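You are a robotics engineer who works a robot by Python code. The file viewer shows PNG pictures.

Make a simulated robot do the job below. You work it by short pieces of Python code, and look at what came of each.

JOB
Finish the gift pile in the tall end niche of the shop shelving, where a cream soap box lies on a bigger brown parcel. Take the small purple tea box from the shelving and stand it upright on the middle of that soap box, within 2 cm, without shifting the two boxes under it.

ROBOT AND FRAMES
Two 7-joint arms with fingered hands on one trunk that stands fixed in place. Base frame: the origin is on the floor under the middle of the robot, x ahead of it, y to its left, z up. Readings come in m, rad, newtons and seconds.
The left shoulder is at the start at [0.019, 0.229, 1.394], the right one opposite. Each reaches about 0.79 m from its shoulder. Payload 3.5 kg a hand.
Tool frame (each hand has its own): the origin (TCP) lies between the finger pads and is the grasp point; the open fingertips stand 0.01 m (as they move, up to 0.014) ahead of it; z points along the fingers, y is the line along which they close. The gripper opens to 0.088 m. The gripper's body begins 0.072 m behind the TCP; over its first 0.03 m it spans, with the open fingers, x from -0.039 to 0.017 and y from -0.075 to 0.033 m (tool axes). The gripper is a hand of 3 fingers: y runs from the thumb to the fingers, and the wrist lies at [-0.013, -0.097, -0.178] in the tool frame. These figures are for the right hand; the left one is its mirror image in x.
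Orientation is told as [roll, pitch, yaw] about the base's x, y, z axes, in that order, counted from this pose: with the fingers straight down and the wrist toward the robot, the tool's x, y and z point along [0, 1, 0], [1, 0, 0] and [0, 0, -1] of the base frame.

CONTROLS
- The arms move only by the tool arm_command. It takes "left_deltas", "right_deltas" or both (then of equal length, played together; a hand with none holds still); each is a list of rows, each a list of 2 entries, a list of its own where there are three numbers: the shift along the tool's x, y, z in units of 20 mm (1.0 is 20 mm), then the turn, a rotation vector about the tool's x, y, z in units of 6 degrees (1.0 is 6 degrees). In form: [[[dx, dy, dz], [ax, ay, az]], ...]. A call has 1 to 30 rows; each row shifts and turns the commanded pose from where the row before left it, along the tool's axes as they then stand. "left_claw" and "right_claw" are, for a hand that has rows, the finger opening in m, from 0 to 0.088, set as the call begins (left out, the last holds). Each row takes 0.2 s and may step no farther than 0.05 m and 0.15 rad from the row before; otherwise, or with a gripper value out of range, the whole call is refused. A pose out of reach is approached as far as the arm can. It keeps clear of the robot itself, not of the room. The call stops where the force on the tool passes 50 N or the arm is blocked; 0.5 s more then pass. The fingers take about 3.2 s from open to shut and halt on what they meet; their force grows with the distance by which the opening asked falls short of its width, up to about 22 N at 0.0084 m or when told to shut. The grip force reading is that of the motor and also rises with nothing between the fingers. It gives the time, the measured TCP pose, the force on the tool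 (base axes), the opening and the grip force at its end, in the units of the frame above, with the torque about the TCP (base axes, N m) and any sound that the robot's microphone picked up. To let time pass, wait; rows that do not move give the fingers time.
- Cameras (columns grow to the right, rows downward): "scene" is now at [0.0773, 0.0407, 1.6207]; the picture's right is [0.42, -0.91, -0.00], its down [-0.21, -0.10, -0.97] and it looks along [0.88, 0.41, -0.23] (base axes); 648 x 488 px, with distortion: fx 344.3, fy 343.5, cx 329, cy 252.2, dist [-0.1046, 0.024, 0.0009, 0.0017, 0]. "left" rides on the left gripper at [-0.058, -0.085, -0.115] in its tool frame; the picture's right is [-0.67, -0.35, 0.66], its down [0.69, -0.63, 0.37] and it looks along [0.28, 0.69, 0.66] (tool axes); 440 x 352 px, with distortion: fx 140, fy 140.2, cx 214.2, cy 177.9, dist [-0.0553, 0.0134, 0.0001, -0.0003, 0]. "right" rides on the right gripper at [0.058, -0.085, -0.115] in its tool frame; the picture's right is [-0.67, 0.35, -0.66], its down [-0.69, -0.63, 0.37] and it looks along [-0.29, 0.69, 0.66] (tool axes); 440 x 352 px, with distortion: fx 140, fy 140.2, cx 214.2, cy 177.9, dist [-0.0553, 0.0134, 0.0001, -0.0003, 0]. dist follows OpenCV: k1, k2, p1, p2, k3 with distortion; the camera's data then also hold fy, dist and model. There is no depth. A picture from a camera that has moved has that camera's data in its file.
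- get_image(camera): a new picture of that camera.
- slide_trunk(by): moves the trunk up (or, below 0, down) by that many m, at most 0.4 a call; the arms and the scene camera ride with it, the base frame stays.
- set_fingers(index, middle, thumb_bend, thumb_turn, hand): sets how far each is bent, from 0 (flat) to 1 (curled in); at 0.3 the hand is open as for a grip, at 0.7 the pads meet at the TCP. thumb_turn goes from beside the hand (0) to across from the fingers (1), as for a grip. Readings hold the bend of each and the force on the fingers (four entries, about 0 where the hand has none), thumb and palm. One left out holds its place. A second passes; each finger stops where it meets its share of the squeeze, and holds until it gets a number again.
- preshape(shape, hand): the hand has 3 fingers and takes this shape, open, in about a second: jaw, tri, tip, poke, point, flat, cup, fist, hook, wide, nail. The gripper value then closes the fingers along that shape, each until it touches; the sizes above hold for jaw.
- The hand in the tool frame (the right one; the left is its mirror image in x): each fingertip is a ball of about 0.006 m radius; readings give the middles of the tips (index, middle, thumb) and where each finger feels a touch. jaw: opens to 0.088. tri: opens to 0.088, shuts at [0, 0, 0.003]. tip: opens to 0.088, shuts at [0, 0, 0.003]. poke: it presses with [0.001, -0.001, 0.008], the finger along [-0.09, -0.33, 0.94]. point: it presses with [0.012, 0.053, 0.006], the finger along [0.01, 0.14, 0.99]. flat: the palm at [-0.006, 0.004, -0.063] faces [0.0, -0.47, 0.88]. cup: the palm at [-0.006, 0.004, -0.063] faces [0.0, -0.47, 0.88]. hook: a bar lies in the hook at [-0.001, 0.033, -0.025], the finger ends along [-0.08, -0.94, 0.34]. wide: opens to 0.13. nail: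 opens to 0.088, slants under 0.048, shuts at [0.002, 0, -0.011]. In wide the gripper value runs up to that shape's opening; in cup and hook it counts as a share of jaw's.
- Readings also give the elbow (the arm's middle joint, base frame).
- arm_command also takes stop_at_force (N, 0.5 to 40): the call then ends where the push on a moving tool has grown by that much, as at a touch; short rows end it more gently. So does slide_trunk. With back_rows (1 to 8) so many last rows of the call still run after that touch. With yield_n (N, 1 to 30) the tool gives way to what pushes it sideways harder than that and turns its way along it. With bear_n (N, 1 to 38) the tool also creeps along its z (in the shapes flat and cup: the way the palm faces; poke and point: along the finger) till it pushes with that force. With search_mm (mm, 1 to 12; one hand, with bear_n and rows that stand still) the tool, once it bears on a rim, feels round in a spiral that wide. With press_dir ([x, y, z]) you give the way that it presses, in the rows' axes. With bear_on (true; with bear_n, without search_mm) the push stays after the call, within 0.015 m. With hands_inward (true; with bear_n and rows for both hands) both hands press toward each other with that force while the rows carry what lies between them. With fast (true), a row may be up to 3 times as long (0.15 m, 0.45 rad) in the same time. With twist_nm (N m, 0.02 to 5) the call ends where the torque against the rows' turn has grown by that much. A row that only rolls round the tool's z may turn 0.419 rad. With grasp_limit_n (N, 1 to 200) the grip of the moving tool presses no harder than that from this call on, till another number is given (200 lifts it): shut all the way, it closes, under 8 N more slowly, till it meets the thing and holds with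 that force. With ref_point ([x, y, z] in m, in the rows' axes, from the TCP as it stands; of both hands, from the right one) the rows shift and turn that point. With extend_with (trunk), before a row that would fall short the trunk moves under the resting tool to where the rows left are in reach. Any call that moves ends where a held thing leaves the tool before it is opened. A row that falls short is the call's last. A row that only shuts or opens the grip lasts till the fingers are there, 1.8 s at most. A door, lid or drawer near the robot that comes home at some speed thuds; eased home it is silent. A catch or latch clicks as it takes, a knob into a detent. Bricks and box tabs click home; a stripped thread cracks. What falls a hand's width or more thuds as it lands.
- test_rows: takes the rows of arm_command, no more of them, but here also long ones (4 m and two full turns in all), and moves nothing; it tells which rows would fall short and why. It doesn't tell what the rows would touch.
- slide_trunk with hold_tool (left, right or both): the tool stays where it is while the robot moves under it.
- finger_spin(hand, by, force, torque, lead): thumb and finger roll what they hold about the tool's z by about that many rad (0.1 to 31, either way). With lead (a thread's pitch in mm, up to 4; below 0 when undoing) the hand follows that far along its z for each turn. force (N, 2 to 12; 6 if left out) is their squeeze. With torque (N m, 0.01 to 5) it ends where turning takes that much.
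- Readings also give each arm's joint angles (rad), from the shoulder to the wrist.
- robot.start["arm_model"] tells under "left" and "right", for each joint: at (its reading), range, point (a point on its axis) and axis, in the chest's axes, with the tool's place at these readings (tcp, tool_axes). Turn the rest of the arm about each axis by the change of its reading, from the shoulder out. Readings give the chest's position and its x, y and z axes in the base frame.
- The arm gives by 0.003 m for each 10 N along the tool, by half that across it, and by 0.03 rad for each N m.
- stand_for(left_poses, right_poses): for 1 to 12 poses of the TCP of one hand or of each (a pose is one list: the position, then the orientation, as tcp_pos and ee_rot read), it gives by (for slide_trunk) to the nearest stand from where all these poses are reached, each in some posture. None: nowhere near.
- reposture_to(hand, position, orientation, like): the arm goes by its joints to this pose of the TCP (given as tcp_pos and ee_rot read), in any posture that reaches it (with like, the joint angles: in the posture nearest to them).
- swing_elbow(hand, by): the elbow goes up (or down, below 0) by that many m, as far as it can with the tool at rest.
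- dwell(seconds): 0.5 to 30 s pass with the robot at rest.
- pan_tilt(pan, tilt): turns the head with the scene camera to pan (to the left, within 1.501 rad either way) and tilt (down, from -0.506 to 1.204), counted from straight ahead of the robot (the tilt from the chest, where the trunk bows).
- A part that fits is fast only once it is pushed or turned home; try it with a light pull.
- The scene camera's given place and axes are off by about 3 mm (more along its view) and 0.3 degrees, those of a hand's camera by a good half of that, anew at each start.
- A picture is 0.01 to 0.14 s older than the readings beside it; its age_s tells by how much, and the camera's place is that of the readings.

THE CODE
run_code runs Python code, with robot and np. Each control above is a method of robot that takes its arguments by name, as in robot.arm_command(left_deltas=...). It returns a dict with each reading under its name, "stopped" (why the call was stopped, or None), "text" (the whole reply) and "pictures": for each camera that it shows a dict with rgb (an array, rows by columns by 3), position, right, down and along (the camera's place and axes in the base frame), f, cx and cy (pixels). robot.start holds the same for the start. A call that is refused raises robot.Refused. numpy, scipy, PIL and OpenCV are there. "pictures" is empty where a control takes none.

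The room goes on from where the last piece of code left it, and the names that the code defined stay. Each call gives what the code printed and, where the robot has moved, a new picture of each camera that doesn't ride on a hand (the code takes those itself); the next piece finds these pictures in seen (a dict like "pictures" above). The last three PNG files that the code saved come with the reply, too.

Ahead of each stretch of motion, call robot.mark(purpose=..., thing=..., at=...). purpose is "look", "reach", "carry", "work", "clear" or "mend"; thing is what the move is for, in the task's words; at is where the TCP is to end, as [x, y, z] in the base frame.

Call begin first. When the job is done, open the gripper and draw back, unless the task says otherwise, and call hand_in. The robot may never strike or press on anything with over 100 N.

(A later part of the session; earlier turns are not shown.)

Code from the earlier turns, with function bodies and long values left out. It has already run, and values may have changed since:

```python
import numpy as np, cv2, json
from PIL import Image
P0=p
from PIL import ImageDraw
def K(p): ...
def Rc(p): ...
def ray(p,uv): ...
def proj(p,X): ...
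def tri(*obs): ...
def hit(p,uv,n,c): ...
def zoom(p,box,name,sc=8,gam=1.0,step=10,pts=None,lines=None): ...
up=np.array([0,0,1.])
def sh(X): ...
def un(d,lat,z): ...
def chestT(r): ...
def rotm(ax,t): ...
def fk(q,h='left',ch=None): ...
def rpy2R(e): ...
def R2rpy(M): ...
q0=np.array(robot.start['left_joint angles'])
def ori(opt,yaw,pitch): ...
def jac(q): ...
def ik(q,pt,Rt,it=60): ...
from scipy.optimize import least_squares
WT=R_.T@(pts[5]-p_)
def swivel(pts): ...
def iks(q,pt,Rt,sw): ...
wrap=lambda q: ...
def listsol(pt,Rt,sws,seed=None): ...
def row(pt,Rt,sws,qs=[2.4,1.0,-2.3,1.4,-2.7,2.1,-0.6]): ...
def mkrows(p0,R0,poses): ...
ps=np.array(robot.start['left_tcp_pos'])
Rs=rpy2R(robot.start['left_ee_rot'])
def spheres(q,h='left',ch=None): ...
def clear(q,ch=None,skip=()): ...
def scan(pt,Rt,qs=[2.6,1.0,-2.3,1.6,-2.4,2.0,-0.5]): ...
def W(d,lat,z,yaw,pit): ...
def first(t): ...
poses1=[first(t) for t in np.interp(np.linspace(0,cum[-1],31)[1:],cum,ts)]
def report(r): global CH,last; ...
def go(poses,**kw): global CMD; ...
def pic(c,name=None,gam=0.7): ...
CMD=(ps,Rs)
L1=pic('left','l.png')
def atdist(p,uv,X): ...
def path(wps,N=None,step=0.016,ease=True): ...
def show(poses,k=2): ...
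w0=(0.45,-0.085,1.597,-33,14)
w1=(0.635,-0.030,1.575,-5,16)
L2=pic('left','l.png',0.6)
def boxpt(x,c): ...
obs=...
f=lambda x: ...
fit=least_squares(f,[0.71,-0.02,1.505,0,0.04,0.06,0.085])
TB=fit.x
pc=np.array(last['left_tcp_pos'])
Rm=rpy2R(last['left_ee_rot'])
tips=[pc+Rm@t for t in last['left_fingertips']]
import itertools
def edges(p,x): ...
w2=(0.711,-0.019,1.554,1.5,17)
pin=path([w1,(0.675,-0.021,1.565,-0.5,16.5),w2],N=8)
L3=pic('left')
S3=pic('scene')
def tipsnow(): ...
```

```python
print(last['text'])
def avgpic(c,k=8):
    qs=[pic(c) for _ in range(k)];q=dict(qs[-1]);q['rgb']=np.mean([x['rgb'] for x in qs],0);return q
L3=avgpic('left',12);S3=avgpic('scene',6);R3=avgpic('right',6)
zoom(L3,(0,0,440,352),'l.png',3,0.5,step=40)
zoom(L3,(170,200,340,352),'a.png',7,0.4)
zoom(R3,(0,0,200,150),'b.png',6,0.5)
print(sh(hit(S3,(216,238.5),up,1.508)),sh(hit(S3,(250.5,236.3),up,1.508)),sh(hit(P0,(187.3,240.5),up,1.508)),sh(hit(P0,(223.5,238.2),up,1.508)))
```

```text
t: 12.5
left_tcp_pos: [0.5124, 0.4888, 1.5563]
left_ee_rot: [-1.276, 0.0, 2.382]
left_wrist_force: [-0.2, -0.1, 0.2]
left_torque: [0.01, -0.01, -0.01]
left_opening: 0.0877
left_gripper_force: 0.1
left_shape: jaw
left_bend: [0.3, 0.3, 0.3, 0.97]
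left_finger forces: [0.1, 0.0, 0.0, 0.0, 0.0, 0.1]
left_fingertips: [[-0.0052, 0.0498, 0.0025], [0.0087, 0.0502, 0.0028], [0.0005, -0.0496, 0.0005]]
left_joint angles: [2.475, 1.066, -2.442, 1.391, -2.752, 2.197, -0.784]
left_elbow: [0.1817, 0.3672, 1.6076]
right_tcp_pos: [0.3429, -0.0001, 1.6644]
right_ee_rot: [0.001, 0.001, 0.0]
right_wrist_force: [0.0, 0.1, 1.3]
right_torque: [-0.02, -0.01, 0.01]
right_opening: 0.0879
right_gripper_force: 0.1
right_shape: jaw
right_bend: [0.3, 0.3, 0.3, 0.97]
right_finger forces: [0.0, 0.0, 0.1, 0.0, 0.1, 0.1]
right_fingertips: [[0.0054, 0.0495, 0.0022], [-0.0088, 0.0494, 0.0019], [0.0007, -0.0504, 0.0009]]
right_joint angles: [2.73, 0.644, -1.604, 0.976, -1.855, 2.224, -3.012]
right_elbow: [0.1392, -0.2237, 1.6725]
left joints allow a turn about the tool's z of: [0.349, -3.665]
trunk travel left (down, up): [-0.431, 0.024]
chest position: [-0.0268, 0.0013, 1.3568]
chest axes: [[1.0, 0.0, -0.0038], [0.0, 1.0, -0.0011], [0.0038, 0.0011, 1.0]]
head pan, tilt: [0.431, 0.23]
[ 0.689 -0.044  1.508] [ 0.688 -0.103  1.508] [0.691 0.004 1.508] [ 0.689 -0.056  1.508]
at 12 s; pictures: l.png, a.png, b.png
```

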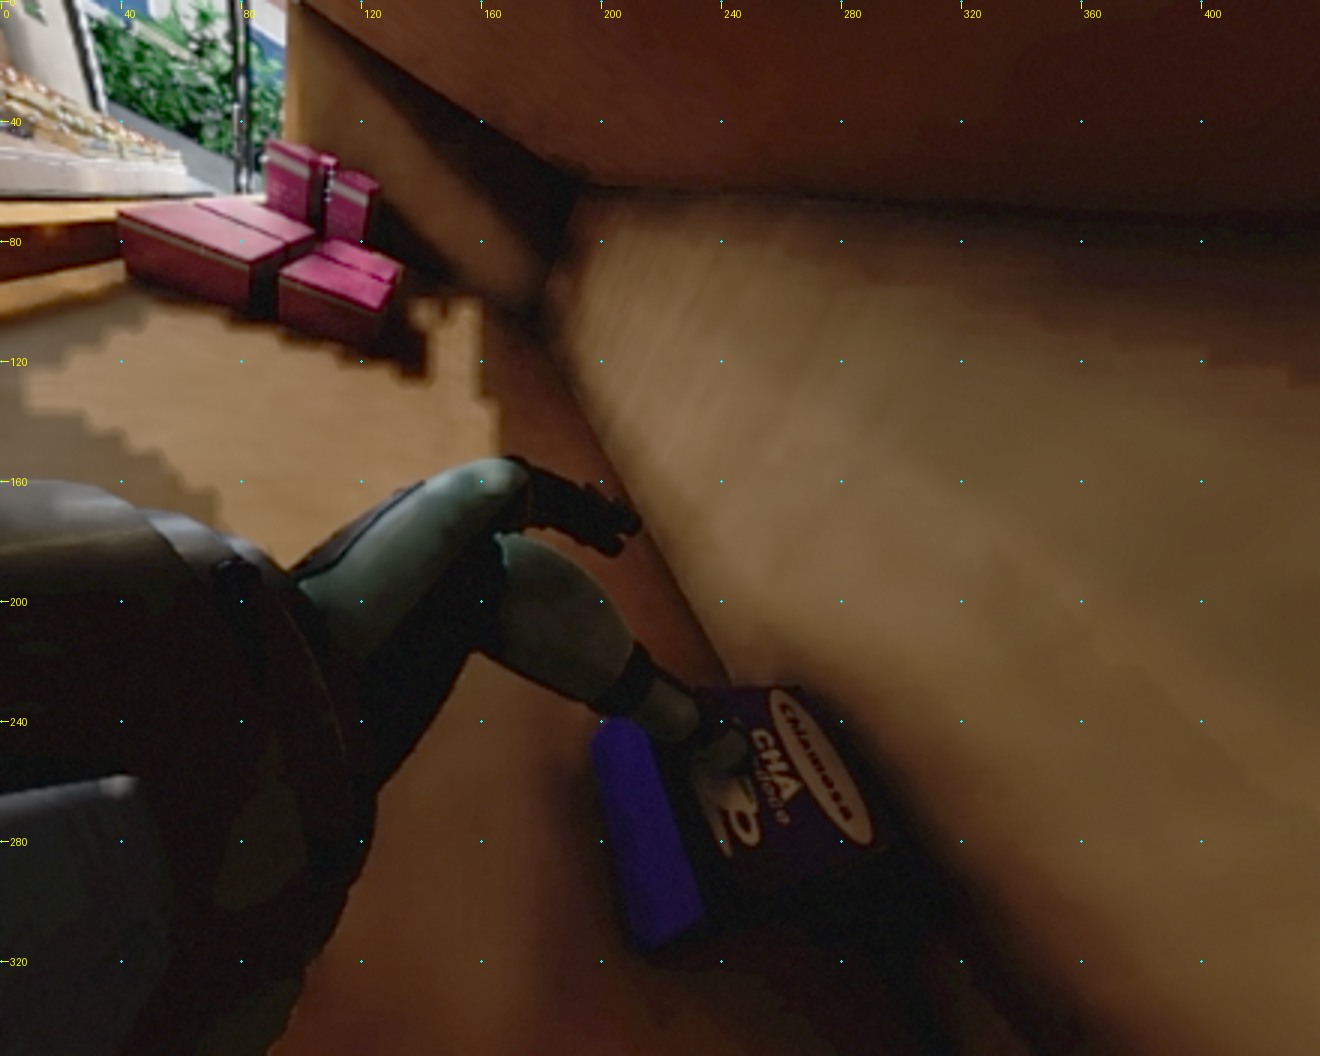

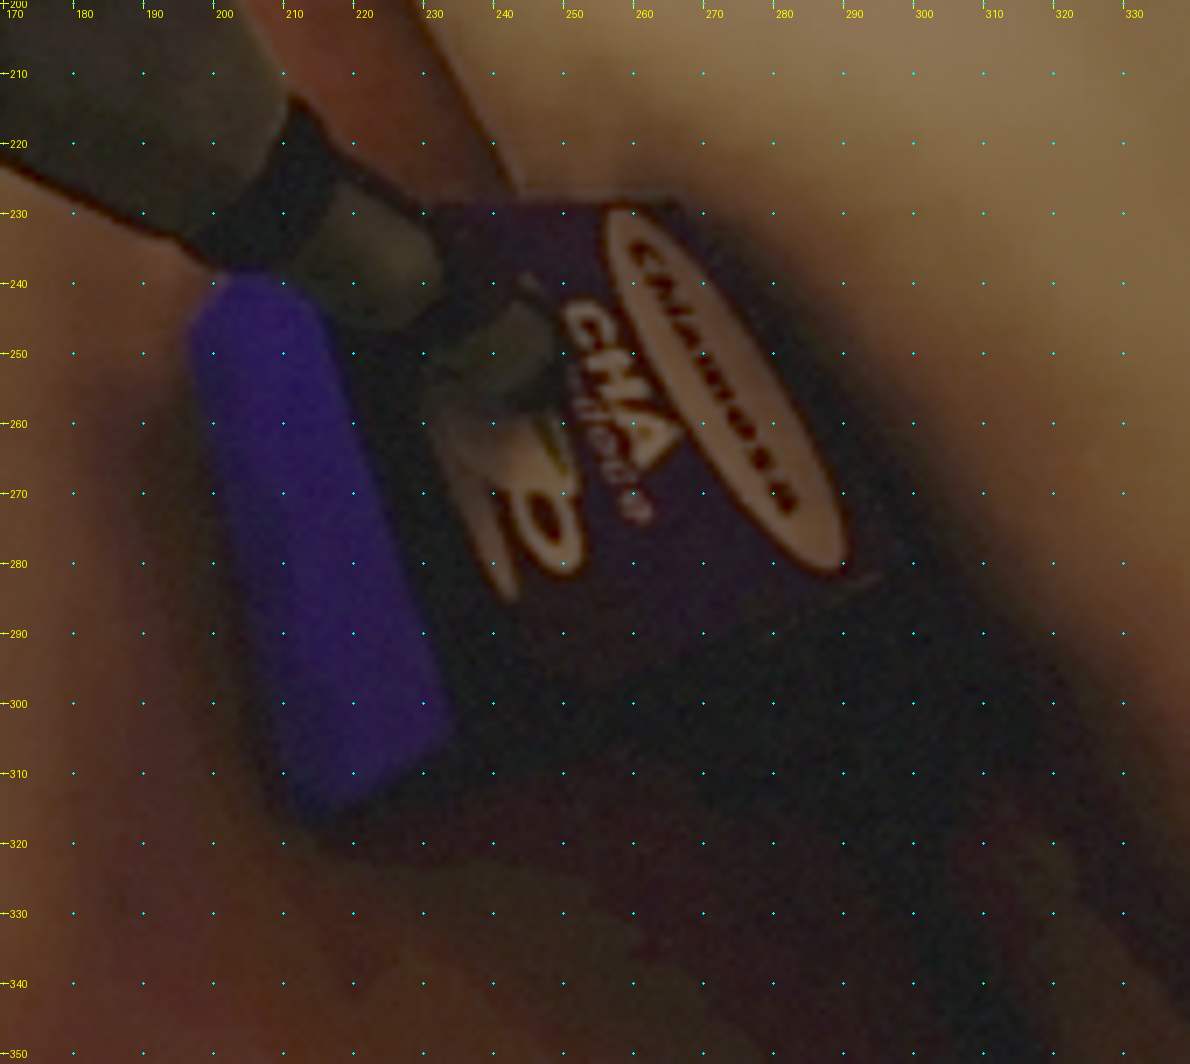

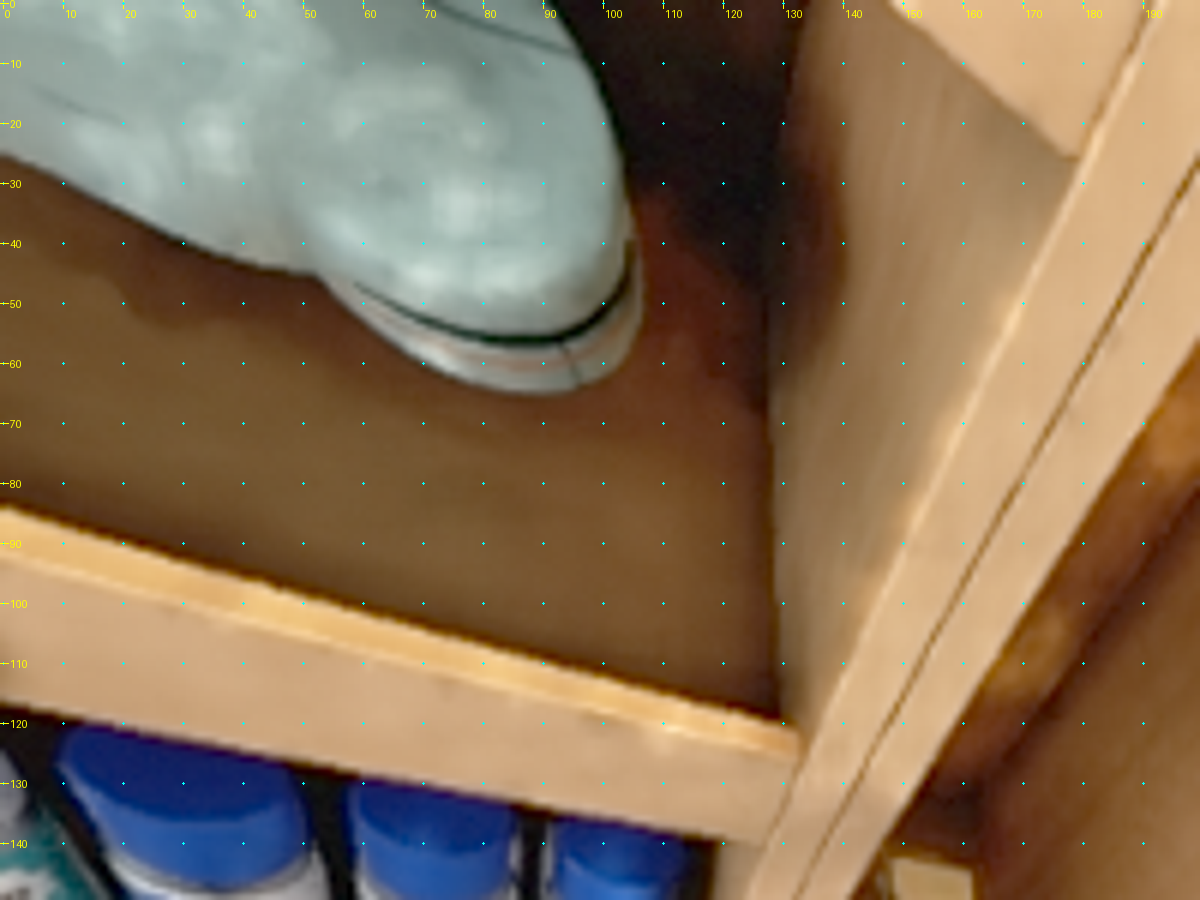

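```python
# lying box: x = d,lat,floor z,yaw,length,width,thickness
obs3=[(L3,(1,1,1),(266,228.3)),(L3,(1,-1,1),(295.5,282)),(L3,(-1,-1,1),(234.7,304)),(L3,(-1,1,0),(196.2,248.5)),(L3,(-1,-1,0),(211,318))]
for zf in(1.504,1.508,1.511):
    f=lambda x:np.concatenate([proj(p,boxpt(np.r_[x[:2],zf,x[2:]],c))[0]-uv for p,c,uv in obs3])
    fit=least_squares(f,[0.73,-0.07,0,0.085,0.06,0.035]);print(zf,fit.x.round(4).tolist(),np.degrees(fit.x[2]),fit.fun)
    print('  wall foot',[sh(hit(L3,uv,up,zf)) for uv in[(243.5,227),(229,200),(196.5,141)]],[sh(hit(L2,uv,up,zf)) for uv in[(231,187),(203,150),(335,335)]])
print('wrist right extent',sh(hit(R3,(106,45),up,1.585)),sh(hit(R3,(106,45),up,1.57)),'wall by R',sh(hit(R3,(127.5,60),up,1.508)))
pc=np.array(last['left_tcp_pos']);Rm=rpy2R(last['left_ee_rot']);wr=pc+Rm@WT
print('wrist',sh(wr),'scene right',sh(atdist(S3,(308.5,200),wr)),'bottom',sh(atdist(S3,(278,227.5),wr)),'top',sh(atdist(S3,(285,159),wr)))
print('cam',sh(L3['position']),sh(atdist(S3,(268,142),L3['position'])),sh(atdist(S3,(277,150),L3['position'])))
el=np.array(last['left_elbow']);print('elbow',sh(el),proj(S3,el),[sh(atdist(S3,uv,el))-sh(el) for uv in[(20,258),(55,235),(25,310)]])
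zoom(S3,(0,100,340,400),'a.png',4,0.55,step=20)
for dz in(0,0.022):
  CH=(chestT(last)[0]+[0,0,dz],chestT(last)[1]);print('=== trunk',dz)
  for w in[(0.71,-0.07,1.527,-8,28),(0.735,-0.07,1.527,-5,28),(0.755,-0.07,1.527,-5,28),(0.755,-0.07,1.527,-5,33),(0.765,0.02,1.57,0,12)]:
    print(w);scan(*W(*w))
CH=chestT(last)
```

```text
1.504 [0.7331, -0.0704, -0.0475, 0.0789, 0.0591, 0.0371] -2.7224193544541713 [-1.45   0.974  1.237 -0.38  -0.037 -0.237  0.112 -0.086 -0.126  0.034]
  wall foot [array([ 0.784, -0.014,  1.504]), array([0.785, 0.044, 1.504]), array([0.784, 0.293, 1.504])] [array([0.786, 0.091, 1.504]), array([0.781, 0.273, 1.504]), array([ 0.781, -0.194,  1.504])]
1.508 [0.7297, -0.0714, -0.0475, 0.0767, 0.0574, 0.036] -2.7224195732943026 [-1.45   0.974  1.237 -0.38  -0.037 -0.237  0.112 -0.086 -0.126  0.034]
  wall foot [array([ 0.779, -0.017,  1.508]), array([0.78 , 0.04 , 1.508]), array([0.779, 0.281, 1.508])] [array([0.78 , 0.086, 1.508]), array([0.774, 0.264, 1.508]), array([ 0.774, -0.192,  1.508])]
1.511 [0.7272, -0.0721, -0.0475, 0.075, 0.0561, 0.0352] -2.7224200471582103 [-1.45   0.974  1.237 -0.38  -0.037 -0.237  0.112 -0.086 -0.126  0.034]
  wall foot [array([ 0.776, -0.019,  1.511]), array([0.776, 0.036, 1.511]), array([0.775, 0.273, 1.511])] [array([0.775, 0.082, 1.511]), array([0.77 , 0.257, 1.511]), array([ 0.77 , -0.19 ,  1.511])]
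wrist right extent [ 0.551 -0.159  1.585] [ 0.577 -0.16   1.57 ] wall by R [ 0.668 -0.211  1.508]
wrist [ 0.537 -0.118  1.596] scene right [ 0.526 -0.161  1.582] bottom [ 0.536 -0.121  1.546] top [ 0.533 -0.132  1.636]
cam [ 0.618 -0.105  1.643] [ 0.614 -0.126  1.663] [ 0.612 -0.139  1.652]
elbow [0.388 0.131 1.608] [[-17.745 197.067]] [array([ 0.007, -0.014, -0.049]), array([ 0.017, -0.038, -0.034]), array([ 0.005, -0.01 , -0.092])]
=== trunk 0
(0.71, -0.07, 1.527, -8, 28)
   33 el [0.375 0.095 1.617] wr [ 0.535 -0.143  1.599] [ 2.486  0.931 -2.556  1.3   -2.306  1.866 -0.755] (np.float64(0.004), 'mi', 'floor', np.float64(0.153))
   57 el [0.42  0.119 1.575] wr [ 0.535 -0.143  1.599] [ 2.257  1.102 -2.061  1.311 -2.852  2.247 -1.047] (np.float64(-0.005), 'el', 'lip', np.float64(0.18))
(0.735, -0.07, 1.527, -5, 28)
   33 el [0.388 0.075 1.6  ] wr [ 0.564 -0.152  1.599] [ 2.384  0.895 -2.52   1.125 -2.313  1.878 -0.822] (np.float64(0.004), 'mi', 'floor', np.float64(0.157))
   57 el [0.425 0.097 1.563] wr [ 0.564 -0.152  1.599] [ 2.185  1.041 -2.034  1.135 -2.852  2.21  -1.078] (np.float64(-0.018), 'el', 'lip', np.float64(0.181))
(0.755, -0.07, 1.527, -5, 28)
   30 el [0.392 0.061 1.591] wr [ 0.584 -0.152  1.599] [ 2.338  0.858 -2.561  1.01  -2.23   1.795 -0.838] (np.float64(0.004), 'mi', 'floor', np.float64(0.157))
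   57 el [0.429 0.085 1.556] wr [ 0.584 -0.152  1.599] [ 2.143  1.009 -2.026  1.02  -2.811  2.123 -1.079] (np.float64(-0.026), 'el', 'lip', np.float64(0.182))
(0.755, -0.07, 1.527, -5, 33)
   30 el [0.394 0.054 1.586] wr [ 0.591 -0.153  1.613] [ 2.315  0.838 -2.55   0.911 -2.168  1.824 -0.98 ] (np.float64(0.004), 'mi', 'floor', np.float64(0.158))
   60 el [0.429 0.076 1.551] wr [ 0.591 -0.153  1.613] [ 2.114  0.984 -1.957  0.922 -2.82   2.165 -1.223] (np.float64(-0.031), 'el', 'lip', np.float64(0.182))
(0.765, 0.02, 1.57, 0, 12)
   42 el [0.4   0.14  1.599] wr [ 0.588 -0.077  1.595] [ 2.451  1.11  -2.549  1.27  -2.675  1.894 -0.64 ] (np.float64(0.025), 'el', 'lip', np.float64(0.169))
   51 el [0.414 0.151 1.583] wr [ 0.588 -0.077  1.595] [ 2.371  1.181 -2.36   1.275 -2.862  2.013 -0.752] (np.float64(0.004), 'el', 'lip', np.float64(0.178))
=== trunk 0.022
(0.71, -0.07, 1.527, -8, 28)
   33 el [0.38  0.096 1.635] wr [ 0.535 -0.143  1.599] [ 2.467  0.942 -2.558  1.356 -2.317  1.856 -0.685] (np.float64(0.004), 'mi', 'floor', np.float64(0.155))
   57 el [0.425 0.122 1.59 ] wr [ 0.535 -0.143  1.599] [ 2.227  1.12  -2.06   1.368 -2.862  2.248 -0.989] (np.float64(0.004), 'mi', 'floor', np.float64(0.183))
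(0.735, -0.07, 1.527, -5, 28)
   33 el [0.392 0.077 1.619] wr [ 0.564 -0.152  1.599] [ 2.369  0.908 -2.523  1.187 -2.321  1.867 -0.751] (np.float64(0.004), 'mi', 'floor', np.float64(0.159))
   57 el [0.431 0.101 1.579] wr [ 0.564 -0.152  1.599] [ 2.158  1.061 -2.033  1.197 -2.86   2.214 -1.021] (np.float64(-0.003), 'el', 'lip', np.float64(0.184))
(0.755, -0.07, 1.527, -5, 28)
   30 el [0.396 0.064 1.61 ] wr [ 0.584 -0.152  1.599] [ 2.328  0.872 -2.565  1.077 -2.24   1.783 -0.763] (np.float64(0.004), 'mi', 'floor', np.float64(0.159))
   57 el [0.434 0.091 1.572] wr [ 0.584 -0.152  1.599] [ 2.119  1.032 -2.024  1.088 -2.821  2.129 -1.02 ] (np.float64(-0.01), 'el', 'lip', np.float64(0.185))
(0.755, -0.07, 1.527, -5, 33)
   30 el [0.397 0.059 1.607] wr [ 0.591 -0.153  1.613] [ 2.31   0.856 -2.555  0.99  -2.173  1.805 -0.898] (np.float64(0.004), 'mi', 'floor', np.float64(0.159))
   60 el [0.435 0.084 1.567] wr [ 0.591 -0.153  1.613] [ 2.091  1.013 -1.955  1.001 -2.827  2.171 -1.161] (np.float64(-0.015), 'el', 'lip', np.float64(0.186))
(0.765, 0.02, 1.57, 0, 12)
   42 el [0.405 0.143 1.616] wr [ 0.588 -0.077  1.595] [ 2.43   1.126 -2.55   1.326 -2.699  1.908 -0.585] (np.float64(0.033), 'cam2', 'upper', np.float64(0.171))
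   48 el [0.414 0.151 1.605] wr [ 0.588 -0.077  1.595] [ 2.377  1.177 -2.425  1.329 -2.823  1.99  -0.663] (np.float64(0.025), 'el', 'lip', np.float64(0.178))
at 12 s; pictures: a.png
```

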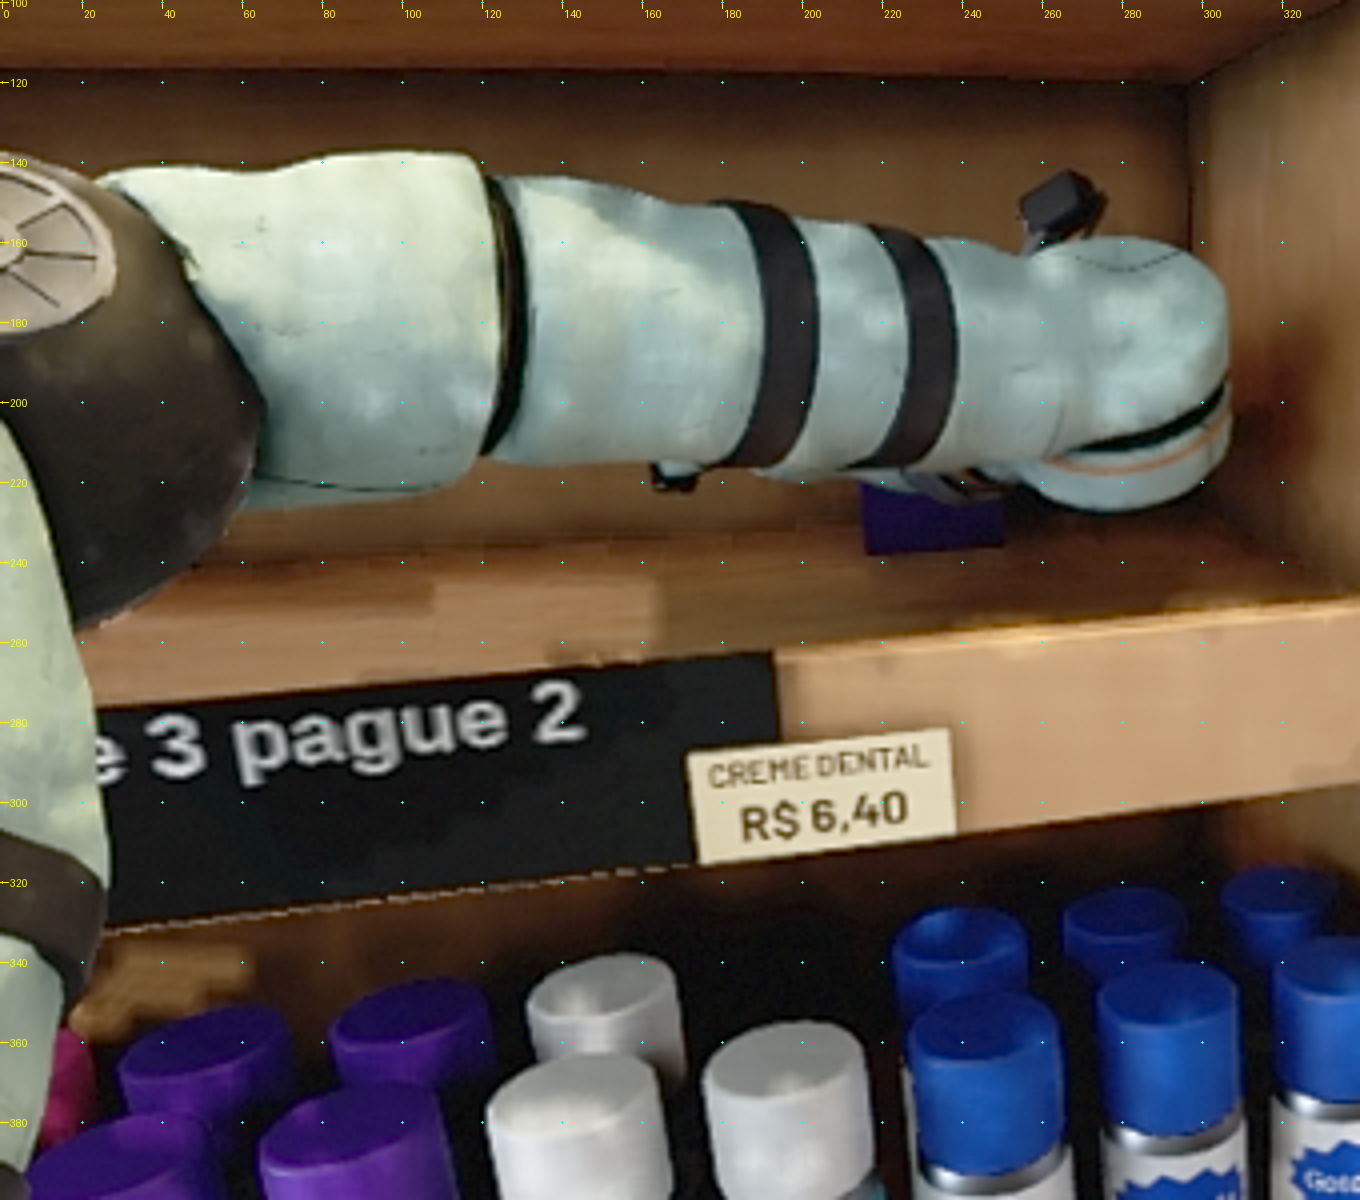

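```python
def rect(p,O,U,V,ur,vr,name,ppm=7000,gam=0.55):
    us=np.arange(ur[0],ur[1],1/ppm);vs=np.arange(vr[0],vr[1],1/ppm)
    G=O+us[None,:,None]*U+vs[:,None,None]*V
    c=(G.reshape(-1,3)-p['position'])@Rc(p);x=c[:,0]/c[:,2];y=c[:,1]/c[:,2];r2=x*x+y*y;k1,k2,p1,p2,k3=p['dist'];k=1+k1*r2+k2*r2*r2
    u=p['f']*(x*k+2*p1*x*y+p2*(r2+2*x*x))+p['cx'];v=p['fy']*(y*k+p1*(r2+2*y*y)+2*p2*x*y)+p['cy']
    im=cv2.remap(((p['rgb']/255.)**gam*255).astype(np.uint8),u.reshape(G.shape[:2]).astype('f4'),v.reshape(G.shape[:2]).astype('f4'),cv2.INTER_CUBIC)
    im=Image.fromarray(im);d=ImageDraw.Draw(im)
    for a in np.arange(np.ceil(ur[0]*100),ur[1]*100):
        X=(a/100-ur[0])*ppm;d.text((X,2),str(int(a)),fill='yellow')
        for b in np.arange(np.ceil(vr[0]*100),vr[1]*100):
            Y=(b/100-vr[0])*ppm;d.ellipse([X-1.5,Y-1.5,X+1.5,Y+1.5],fill='cyan');d.text((2,Y),str(int(b)),fill='yellow')
    im.save(name)
rect(P0,ps,Rs[:,1],Rs[:,2],(-0.08,0.08),(-0.1,0.02),'a.png')
```

```text
at 12 s; pictures: a.png
```

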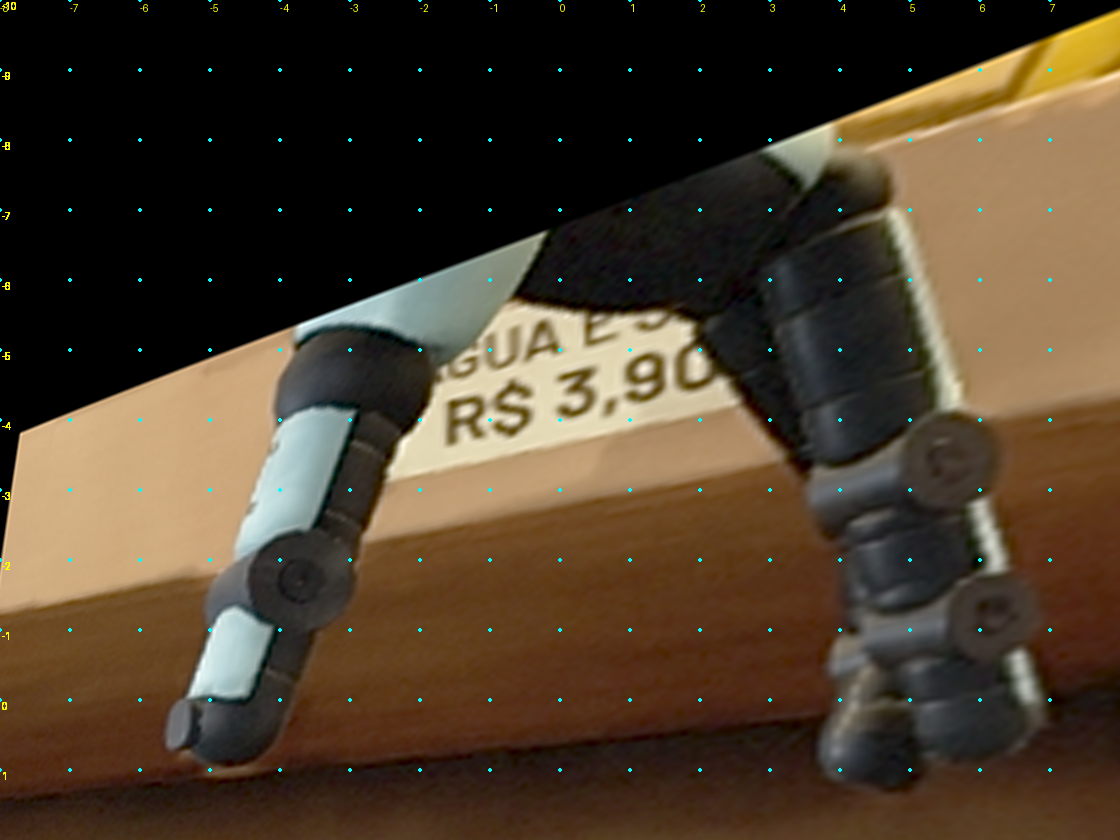

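```python
def simul(q,poses,Wt=np.ones(7),verbose=False):
    q=np.array(q,float)
    for pt,Rt in poses:
        q,e=ik(q,pt,Rt)
        if verbose:
            pts=fk(q)[2];print('  ',sh(pt),'sw %.0f'%swivel(pts),'el',sh(pts[3]),'wr',sh(pts[5]),q,'%.4f'%e,*clear(q,skip=['floor','back']))
    return q
print(simul(q0,poses1),'actual',[2.967,1.14,-2.171,2.149,-2.635,2.367,-0.764])
print(simul([2.967,1.14,-2.171,2.149,-2.635,2.367,-0.764],path([w0,(0.53,-0.063,1.585,-21,14),(0.59,-0.043,1.580,-11.5,15),w1])),'actual',[2.691,1.093,-2.463,1.677,-2.773,2.318,-0.794])
print(simul([2.691,1.093,-2.463,1.677,-2.773,2.318,-0.794],pin),'actual',last['left_joint angles'],swivel(fk(last['left_joint angles'])[2]))
print('fk tcp',sh(fk(last['left_joint angles'])[0]))
CH=(chestT(last)[0]+[0,0,0.023],chestT(last)[1])
w3=(0.711,-0.019,1.577,1.5,17)
pp=path([w3,(0.722,-0.062,1.562,-3,33),(0.733,-0.069,1.531,-3,42)],N=10)
simul(last['left_joint angles'],pp,verbose=True)
scan(*pp[-1]);row(*pp[-1],[30,35,40,45,50])
CH=chestT(last)
```

```text
[ 2.967  1.144 -2.183  2.153 -2.635  2.355 -0.754] actual [2.967, 1.14, -2.171, 2.149, -2.635, 2.367, -0.764]
[ 2.679  1.099 -2.46   1.674 -2.777  2.311 -0.787] actual [2.691, 1.093, -2.463, 1.677, -2.773, 2.318, -0.794]
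[ 2.45   1.068 -2.423  1.375 -2.763  2.196 -0.788] actual [2.475, 1.066, -2.442, 1.391, -2.752, 2.197, -0.784] 42.78995356624399
fk tcp [ 0.706 -0.018  1.558]
   [ 0.712 -0.025  1.577] sw 43 el [0.393 0.122 1.628] wr [ 0.54  -0.124  1.622] [ 2.445  1.054 -2.415  1.346 -2.724  2.175 -0.809] 0.0000 0.014 cam2 upper 0.165
   [ 0.713 -0.033  1.576] sw 44 el [0.394 0.117 1.627] wr [ 0.542 -0.13   1.628] [ 2.428  1.039 -2.391  1.304 -2.688  2.16  -0.851] 0.0000 0.011 cam2 upper 0.165
   [ 0.715 -0.042  1.574] sw 44 el [0.395 0.109 1.625] wr [ 0.545 -0.136  1.634] [ 2.408  1.02  -2.365  1.252 -2.647  2.145 -0.902] 0.0000 0.008 cam2 upper 0.165
   [ 0.717 -0.051  1.571] sw 44 el [0.397 0.101 1.622] wr [ 0.549 -0.142  1.64 ] [ 2.383  0.999 -2.34   1.192 -2.603  2.131 -0.96 ] 0.0000 0.007 cam2 upper 0.164
   [ 0.72  -0.058  1.566] sw 44 el [0.398 0.092 1.618] wr [ 0.555 -0.147  1.645] [ 2.357  0.975 -2.321  1.127 -2.56   2.123 -1.021] 0.0000 0.006 cam2 upper 0.164
   [ 0.722 -0.062  1.561] sw 44 el [0.399 0.083 1.614] wr [ 0.562 -0.151  1.649] [ 2.332  0.951 -2.309  1.059 -2.52   2.122 -1.084] 0.0000 0.007 cam2 upper 0.164
   [ 0.725 -0.066  1.554] sw 44 el [0.402 0.075 1.609] wr [ 0.57  -0.154  1.649] [ 2.304  0.931 -2.3    0.998 -2.485  2.123 -1.138] 0.0000 0.011 cam2 upper 0.165
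   [ 0.728 -0.068  1.545] sw 44 el [0.404 0.069 1.604] wr [ 0.577 -0.157  1.647] [ 2.277  0.915 -2.293  0.951 -2.458  2.124 -1.179] 0.0000 0.009 fa1.0 div 0.166
   [ 0.731 -0.069  1.537] sw 44 el [0.407 0.065 1.599] wr [ 0.583 -0.158  1.643] [ 2.254  0.905 -2.286  0.917 -2.437  2.124 -1.209] 0.0000 0.008 fa1.0 div 0.167
   [ 0.733 -0.069  1.531] sw 44 el [0.408 0.062 1.596] wr [ 0.587 -0.158  1.641] [ 2.239  0.9   -2.282  0.896 -2.424  2.124 -1.228] 0.0000 0.008 fa1.0 div 0.168
   30 el [0.392 0.05  1.609] wr [ 0.587 -0.158  1.641] [ 2.312  0.825 -2.538  0.891 -2.124  1.965 -1.139] (np.float64(0.008), 'fa1.0', 'div', np.float64(0.157))
   60 el [0.427 0.071 1.575] wr [ 0.587 -0.158  1.641] [ 2.116  0.965 -1.948  0.901 -2.819  2.334 -1.394] (np.float64(-0.007), 'el', 'lip', np.float64(0.181))
   30 el [0.392 0.05  1.609] j5 [ 0.461 -0.011  1.637] wr [ 0.587 -0.158  1.641] [ 2.312  0.825 -2.538  0.891 -2.124  1.965 -1.139] OK
   35 el [0.398 0.055 1.605] j5 [ 0.466 -0.006  1.633] wr [ 0.587 -0.158  1.641] [ 2.288  0.854 -2.446  0.893 -2.232  2.022 -1.168] OK
   40 el [0.404 0.059 1.6  ] j5 [ 0.471 -0.003  1.629] wr [ 0.587 -0.158  1.641] [ 2.26   0.882 -2.351  0.895 -2.343  2.081 -1.201] OK
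   45 el [0.41  0.063 1.594] j5 [0.477 0.001 1.624] wr [ 0.587 -0.158  1.641] [ 2.229  0.907 -2.254  0.896 -2.457  2.142 -1.24 ] OK
   50 el [0.416 0.066 1.588] j5 [0.482 0.003 1.619] wr [ 0.587 -0.158  1.641] [ 2.195  0.93  -2.155  0.898 -2.573  2.204 -1.285] OK
at 12 s; pictures: none, as the robot has not moved
```

```python
w4=(0.733,-0.069,1.530,-4,39)
robot.mark(purpose='mend',thing='small purple tea box (fallen on its back)',at=W(*w4)[0].tolist())
r=robot.slide_trunk(by=0.022)
CMD=(CMD[0]+[0,0,0.022],CMD[1]);report(r)
r=robot.set_fingers(thumb_bend=0.22,hand='left');report(r);print(r['left_fingertips'],r['left_bend'])
w3=(0.711,-0.019,1.576,1.5,17)
wm=(0.727,-0.067,1.552,-4,33)
pp=path([w3,(0.718,-0.05,1.563,-2,25),wm],N=8)
t=robot.test_rows(left_deltas=mkrows(*CMD,pp+[W(*w4)]))['text'];print(t)
if t.startswith('every') and np.linalg.norm(np.array(r['left_tcp_pos'])-CMD[0])<0.006:
    r=go(pp,grasp_limit_n=3)
    print(r['left_fingertips'],r['left_bend'])
L4=avgpic('left',10);S4=avgpic('scene',4);R4=avgpic('right',4)
LB=np.array([0.733,-0.071,1.505,np.radians(-2),0.082,0.059,0.036])
zoom(L4,(150,130,320,300),'a.png',6,0.4,lines=edges(L4,LB),pts=proj(L4,tipsnow()))
zoom(S4,(0,100,340,400),'b.png',4,0.55,step=20)
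zoom(R4,(0,0,200,150),'c.png',5,0.5)
```

```text
t 13.4 stopped None tcp [ 0.707 -0.02   1.576] cmd [ 0.711 -0.019  1.576] angerr 0.11
elbow [0.378 0.118 1.638] q [ 2.515  1.002 -2.559  1.375 -2.597  2.086 -0.695] F [0.8, 0.1, -0.1] open 0.0877 0.1 [0.0, 0.1, 0.0, 0.0, 0.0, 0.0] chest [-0.0288, 0.0014, 1.3783] clear 0.015 cam2 upper 0.157
t 14.5 stopped None tcp [ 0.707 -0.019  1.576] cmd [ 0.711 -0.019  1.576] angerr 0.11
elbow [0.377 0.12  1.641] q [ 2.517  1.004 -2.56   1.377 -2.599  2.086 -0.695] F [0.1, 0.9, -0.2] open 0.0903 0.1 [0.0, 0.0, 0.1, 0.0, 0.0, 0.0] chest [-0.0284, 0.0016, 1.3781] clear 0.015 cam2 upper 0.157
[[-0.0052, 0.0498, 0.0025], [0.0087, 0.0502, 0.0028], [-0.0004, -0.0554, -0.0008]] [0.3, 0.3, 0.24, 0.97]
every row is in reach
left fingertips at the last pose, as now bent (base frame): [[0.537, 0.508, 1.534], [0.53, 0.503, 1.523], [0.601, 0.425, 1.532]]
t 16.6 stopped None tcp [ 0.724 -0.068  1.553] cmd [ 0.727 -0.067  1.552] angerr 0.23
elbow [0.389 0.079 1.621] q [ 2.372  0.915 -2.428  1.084 -2.374  2.011 -0.993] F [0.3, 0.3, 1.1] open 0.0903 0.0 [0.0, 0.1, 0.0, 0.1, 0.0, 0.0] chest [-0.0283, 0.0013, 1.3781] clear 0.014 fa1.0 div 0.159
[[-0.0052, 0.0498, 0.0025], [0.0087, 0.0502, 0.0028], [-0.0004, -0.0554, -0.0008]] [0.3, 0.3, 0.24, 0.97]
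at 17 s; pictures: scene, a.png, b.png, c.png
```

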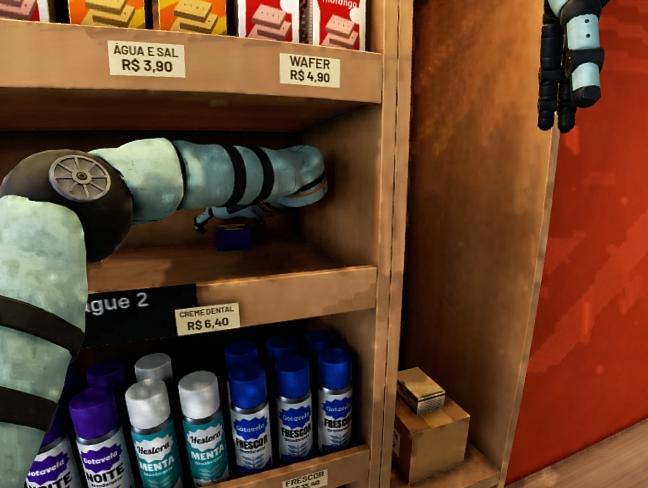

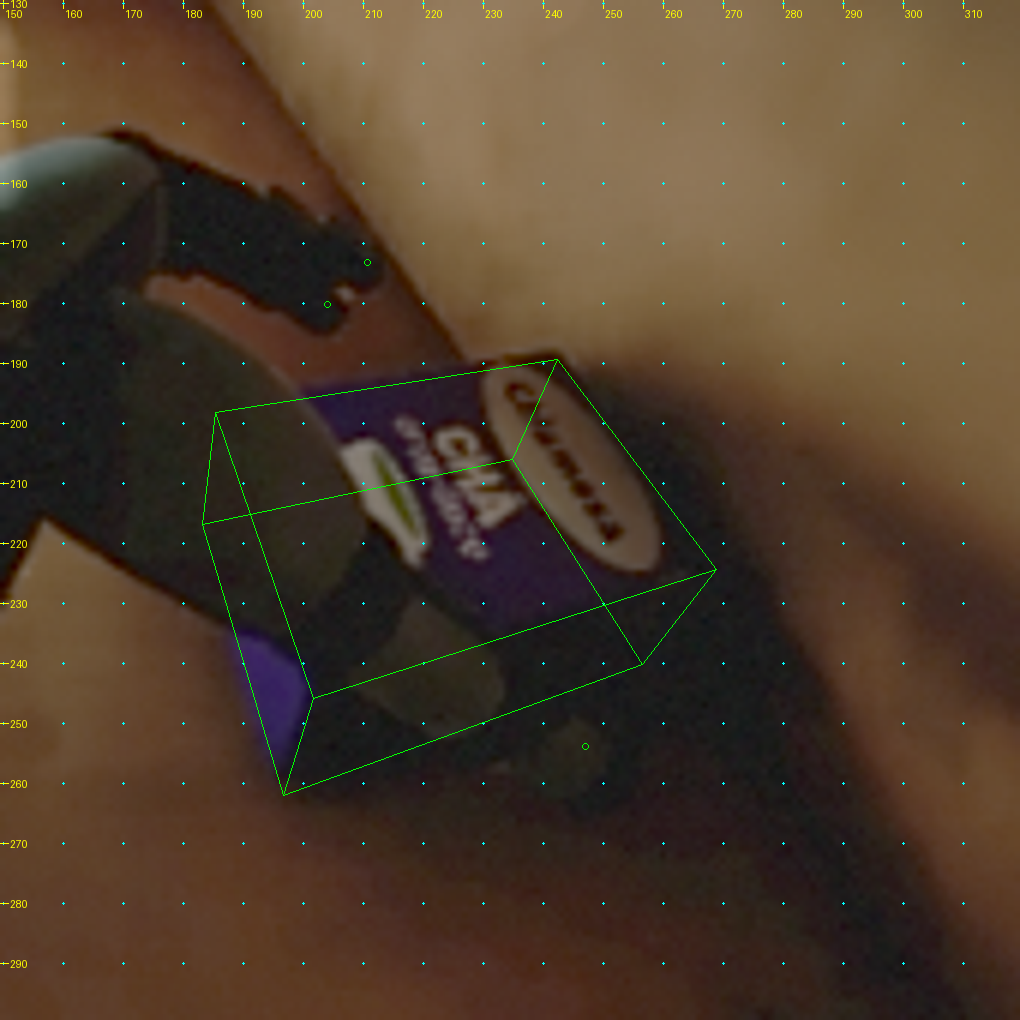

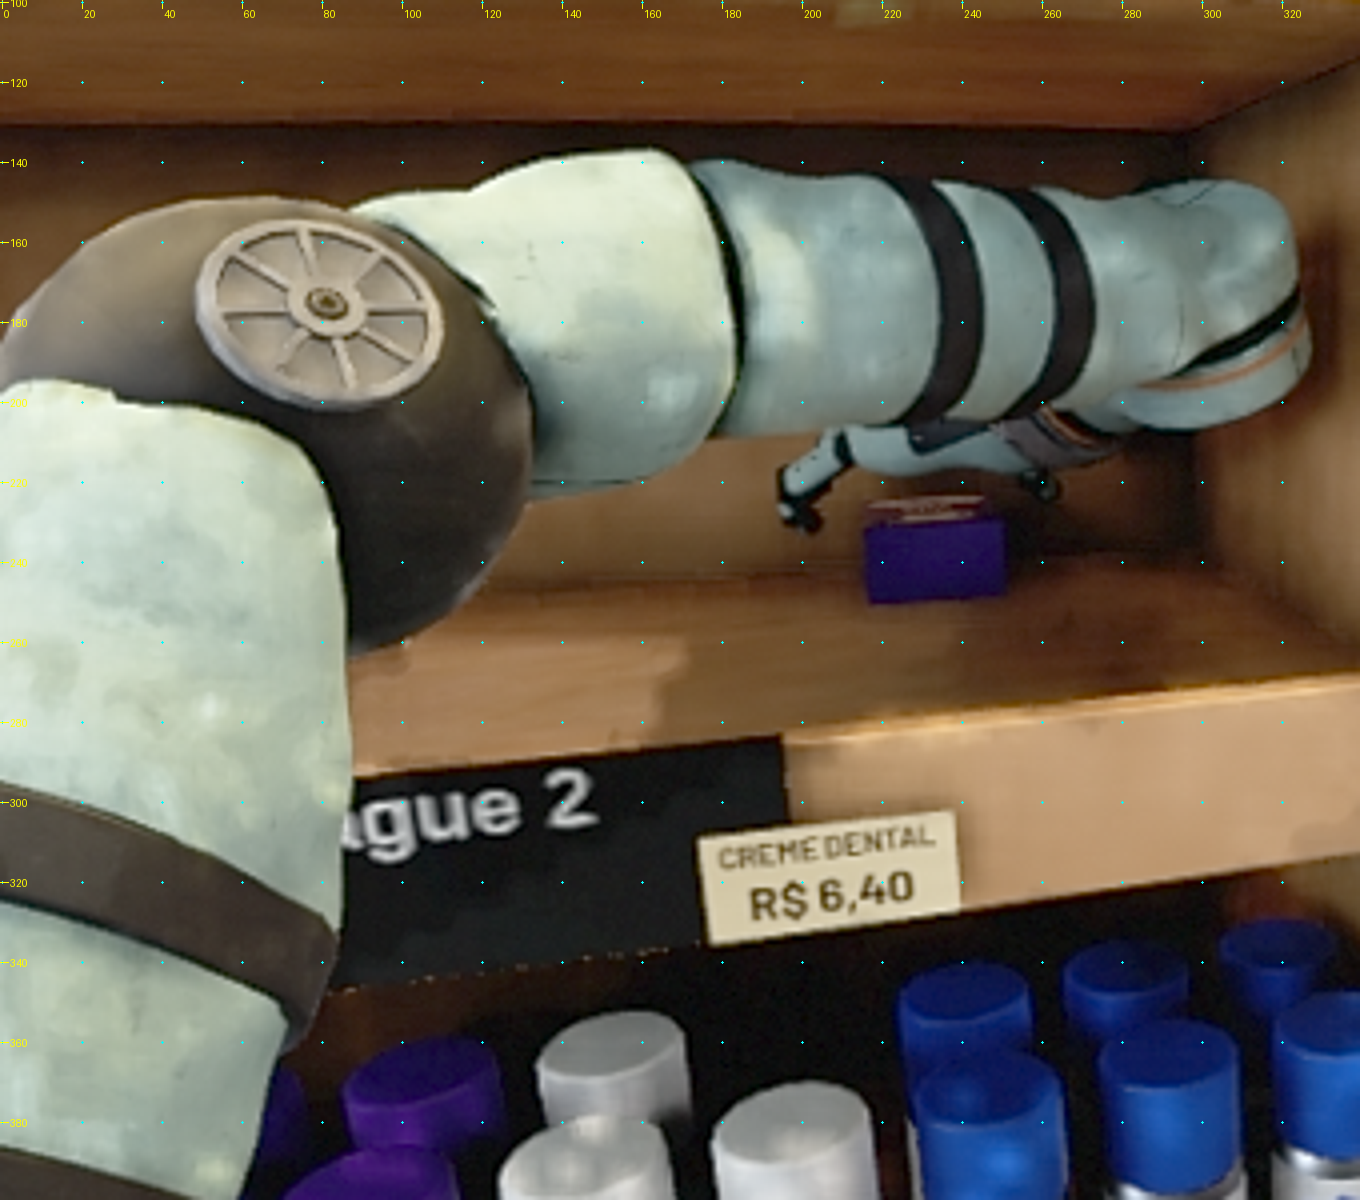

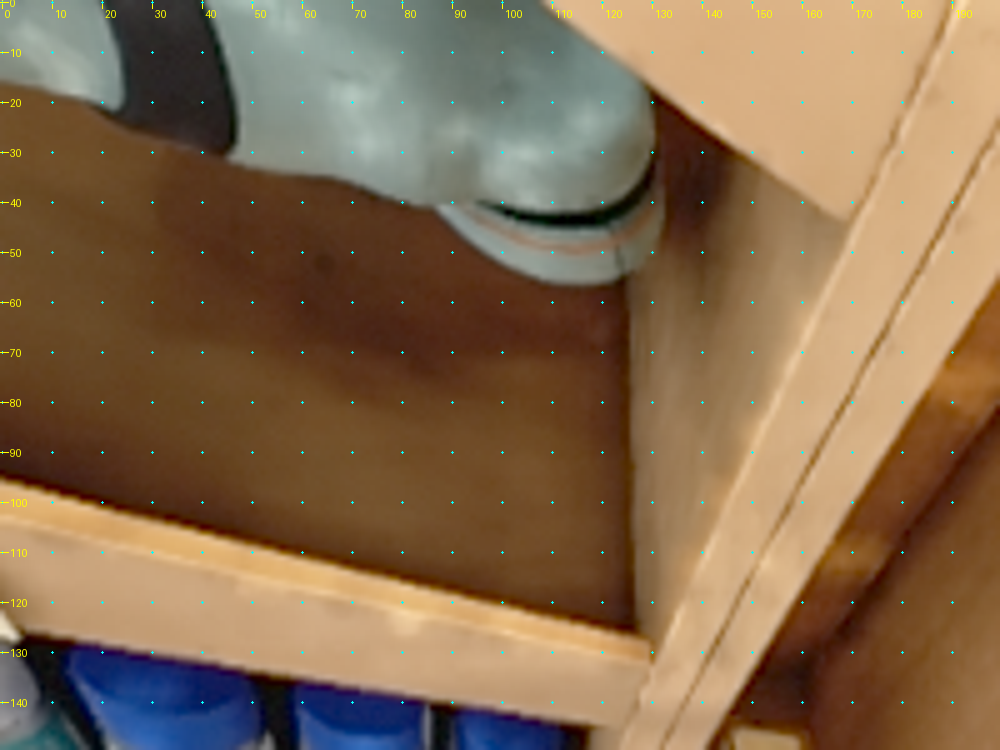

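```python
ext=sh(hit(R4,(132.3,42),up,1.625));wall=sh(hit(R4,(125.3,65),up,1.506));print('wrist ext',ext,'wall',wall)
assert ext[1]-wall[1]>0.008
w4=(0.735,-0.068,1.529,-4,39)
pp=path([wm,w4],N=6)
r=go(pp)
print(r['left_torque'])
r=robot.set_fingers(index=0.6,thumb_bend=0.6,hand='left');report(r)
print('\n'.join(x for x in r['text'].split('\n') if not x.startswith('right')))
print([sh(t) for t in tipsnow()])
L5=avgpic('left',10);S5=avgpic('scene',6)
zoom(L5,(140,120,310,290),'a.png',6,0.4,lines=edges(L5,LB),pts=proj(L5,tipsnow()))
zoom(S5,(180,190,300,270),'b.png',9,0.5,pts=proj(S5,tipsnow()))
```

```text
wrist ext [ 0.572 -0.196  1.625] wall [ 0.679 -0.21   1.506]
t 18.3 stopped None tcp [ 0.733 -0.068  1.53 ] cmd [ 0.735 -0.068  1.529] angerr 0.26
elbow [0.395 0.069 1.606] q [ 2.307  0.895 -2.41   0.988 -2.306  2.009 -1.089] F [0.0, -0.7, 0.5] open 0.0903 0.1 [0.0, 0.0, 0.0, 0.0, 0.0, 0.0] chest [-0.0276, 0.0003, 1.3791] clear 0.01 fa1.0 div 0.162
[-0.02, -0.02, 0.02]
t 19.5 stopped None tcp [ 0.733 -0.068  1.53 ] cmd [ 0.735 -0.068  1.529] angerr 0.35
elbow [0.395 0.069 1.606] q [ 2.307  0.895 -2.409  0.988 -2.307  2.009 -1.089] F [-0.6, -0.2, 0.0] open 0.0657 0.2 [0.9, 0.0, 0.0, 0.0, 0.9, 0.0] chest [-0.0278, 0.0003, 1.3791] clear 0.01 fa1.0 div 0.162
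t: 19.5
left_tcp_pos: [0.5664, 0.4697, 1.5303]
left_ee_rot: [-0.892, -0.002, 2.281]
left_wrist_force: [-0.6, -0.2, 0.0]
left_mean force: [-0.11, -0.01, -0.23]
left_torque: [0.04, 0.01, 0.01]
left_opening: 0.0657
left_gripper_force: 0.2
left_shape: fingers
left_bend: [0.37, 0.3, 0.35, 0.97]
left_finger forces: [0.9, 0.0, 0.0, 0.0, 0.9, 0.0]
left_fingertips: [[-0.0074, 0.0391, 0.0056], [0.0087, 0.0502, 0.0028], [-0.0017, -0.0419, 0.0047]]
left_touch: [[-0.0051, 0.0287, -0.0161], -, [-0.001, -0.0308, -0.0236]]
left_joint angles: [2.307, 0.895, -2.409, 0.988, -2.307, 2.009, -1.089]
left_elbow: [0.2311, 0.3281, 1.6063]
trunk travel left (down, up): [-0.453, 0.002]
chest position: [-0.0278, 0.0003, 1.3791]
chest axes: [[1.0, 0.0, -0.0019], [0.0, 1.0, -0.0009], [0.0019, 0.0009, 1.0]]
head pan, tilt: [0.431, 0.23]
[array([ 0.745, -0.03 ,  1.533]), array([ 0.733, -0.018,  1.522]), array([ 0.734, -0.111,  1.529])]
at 19 s; pictures: scene, a.png, b.png
```

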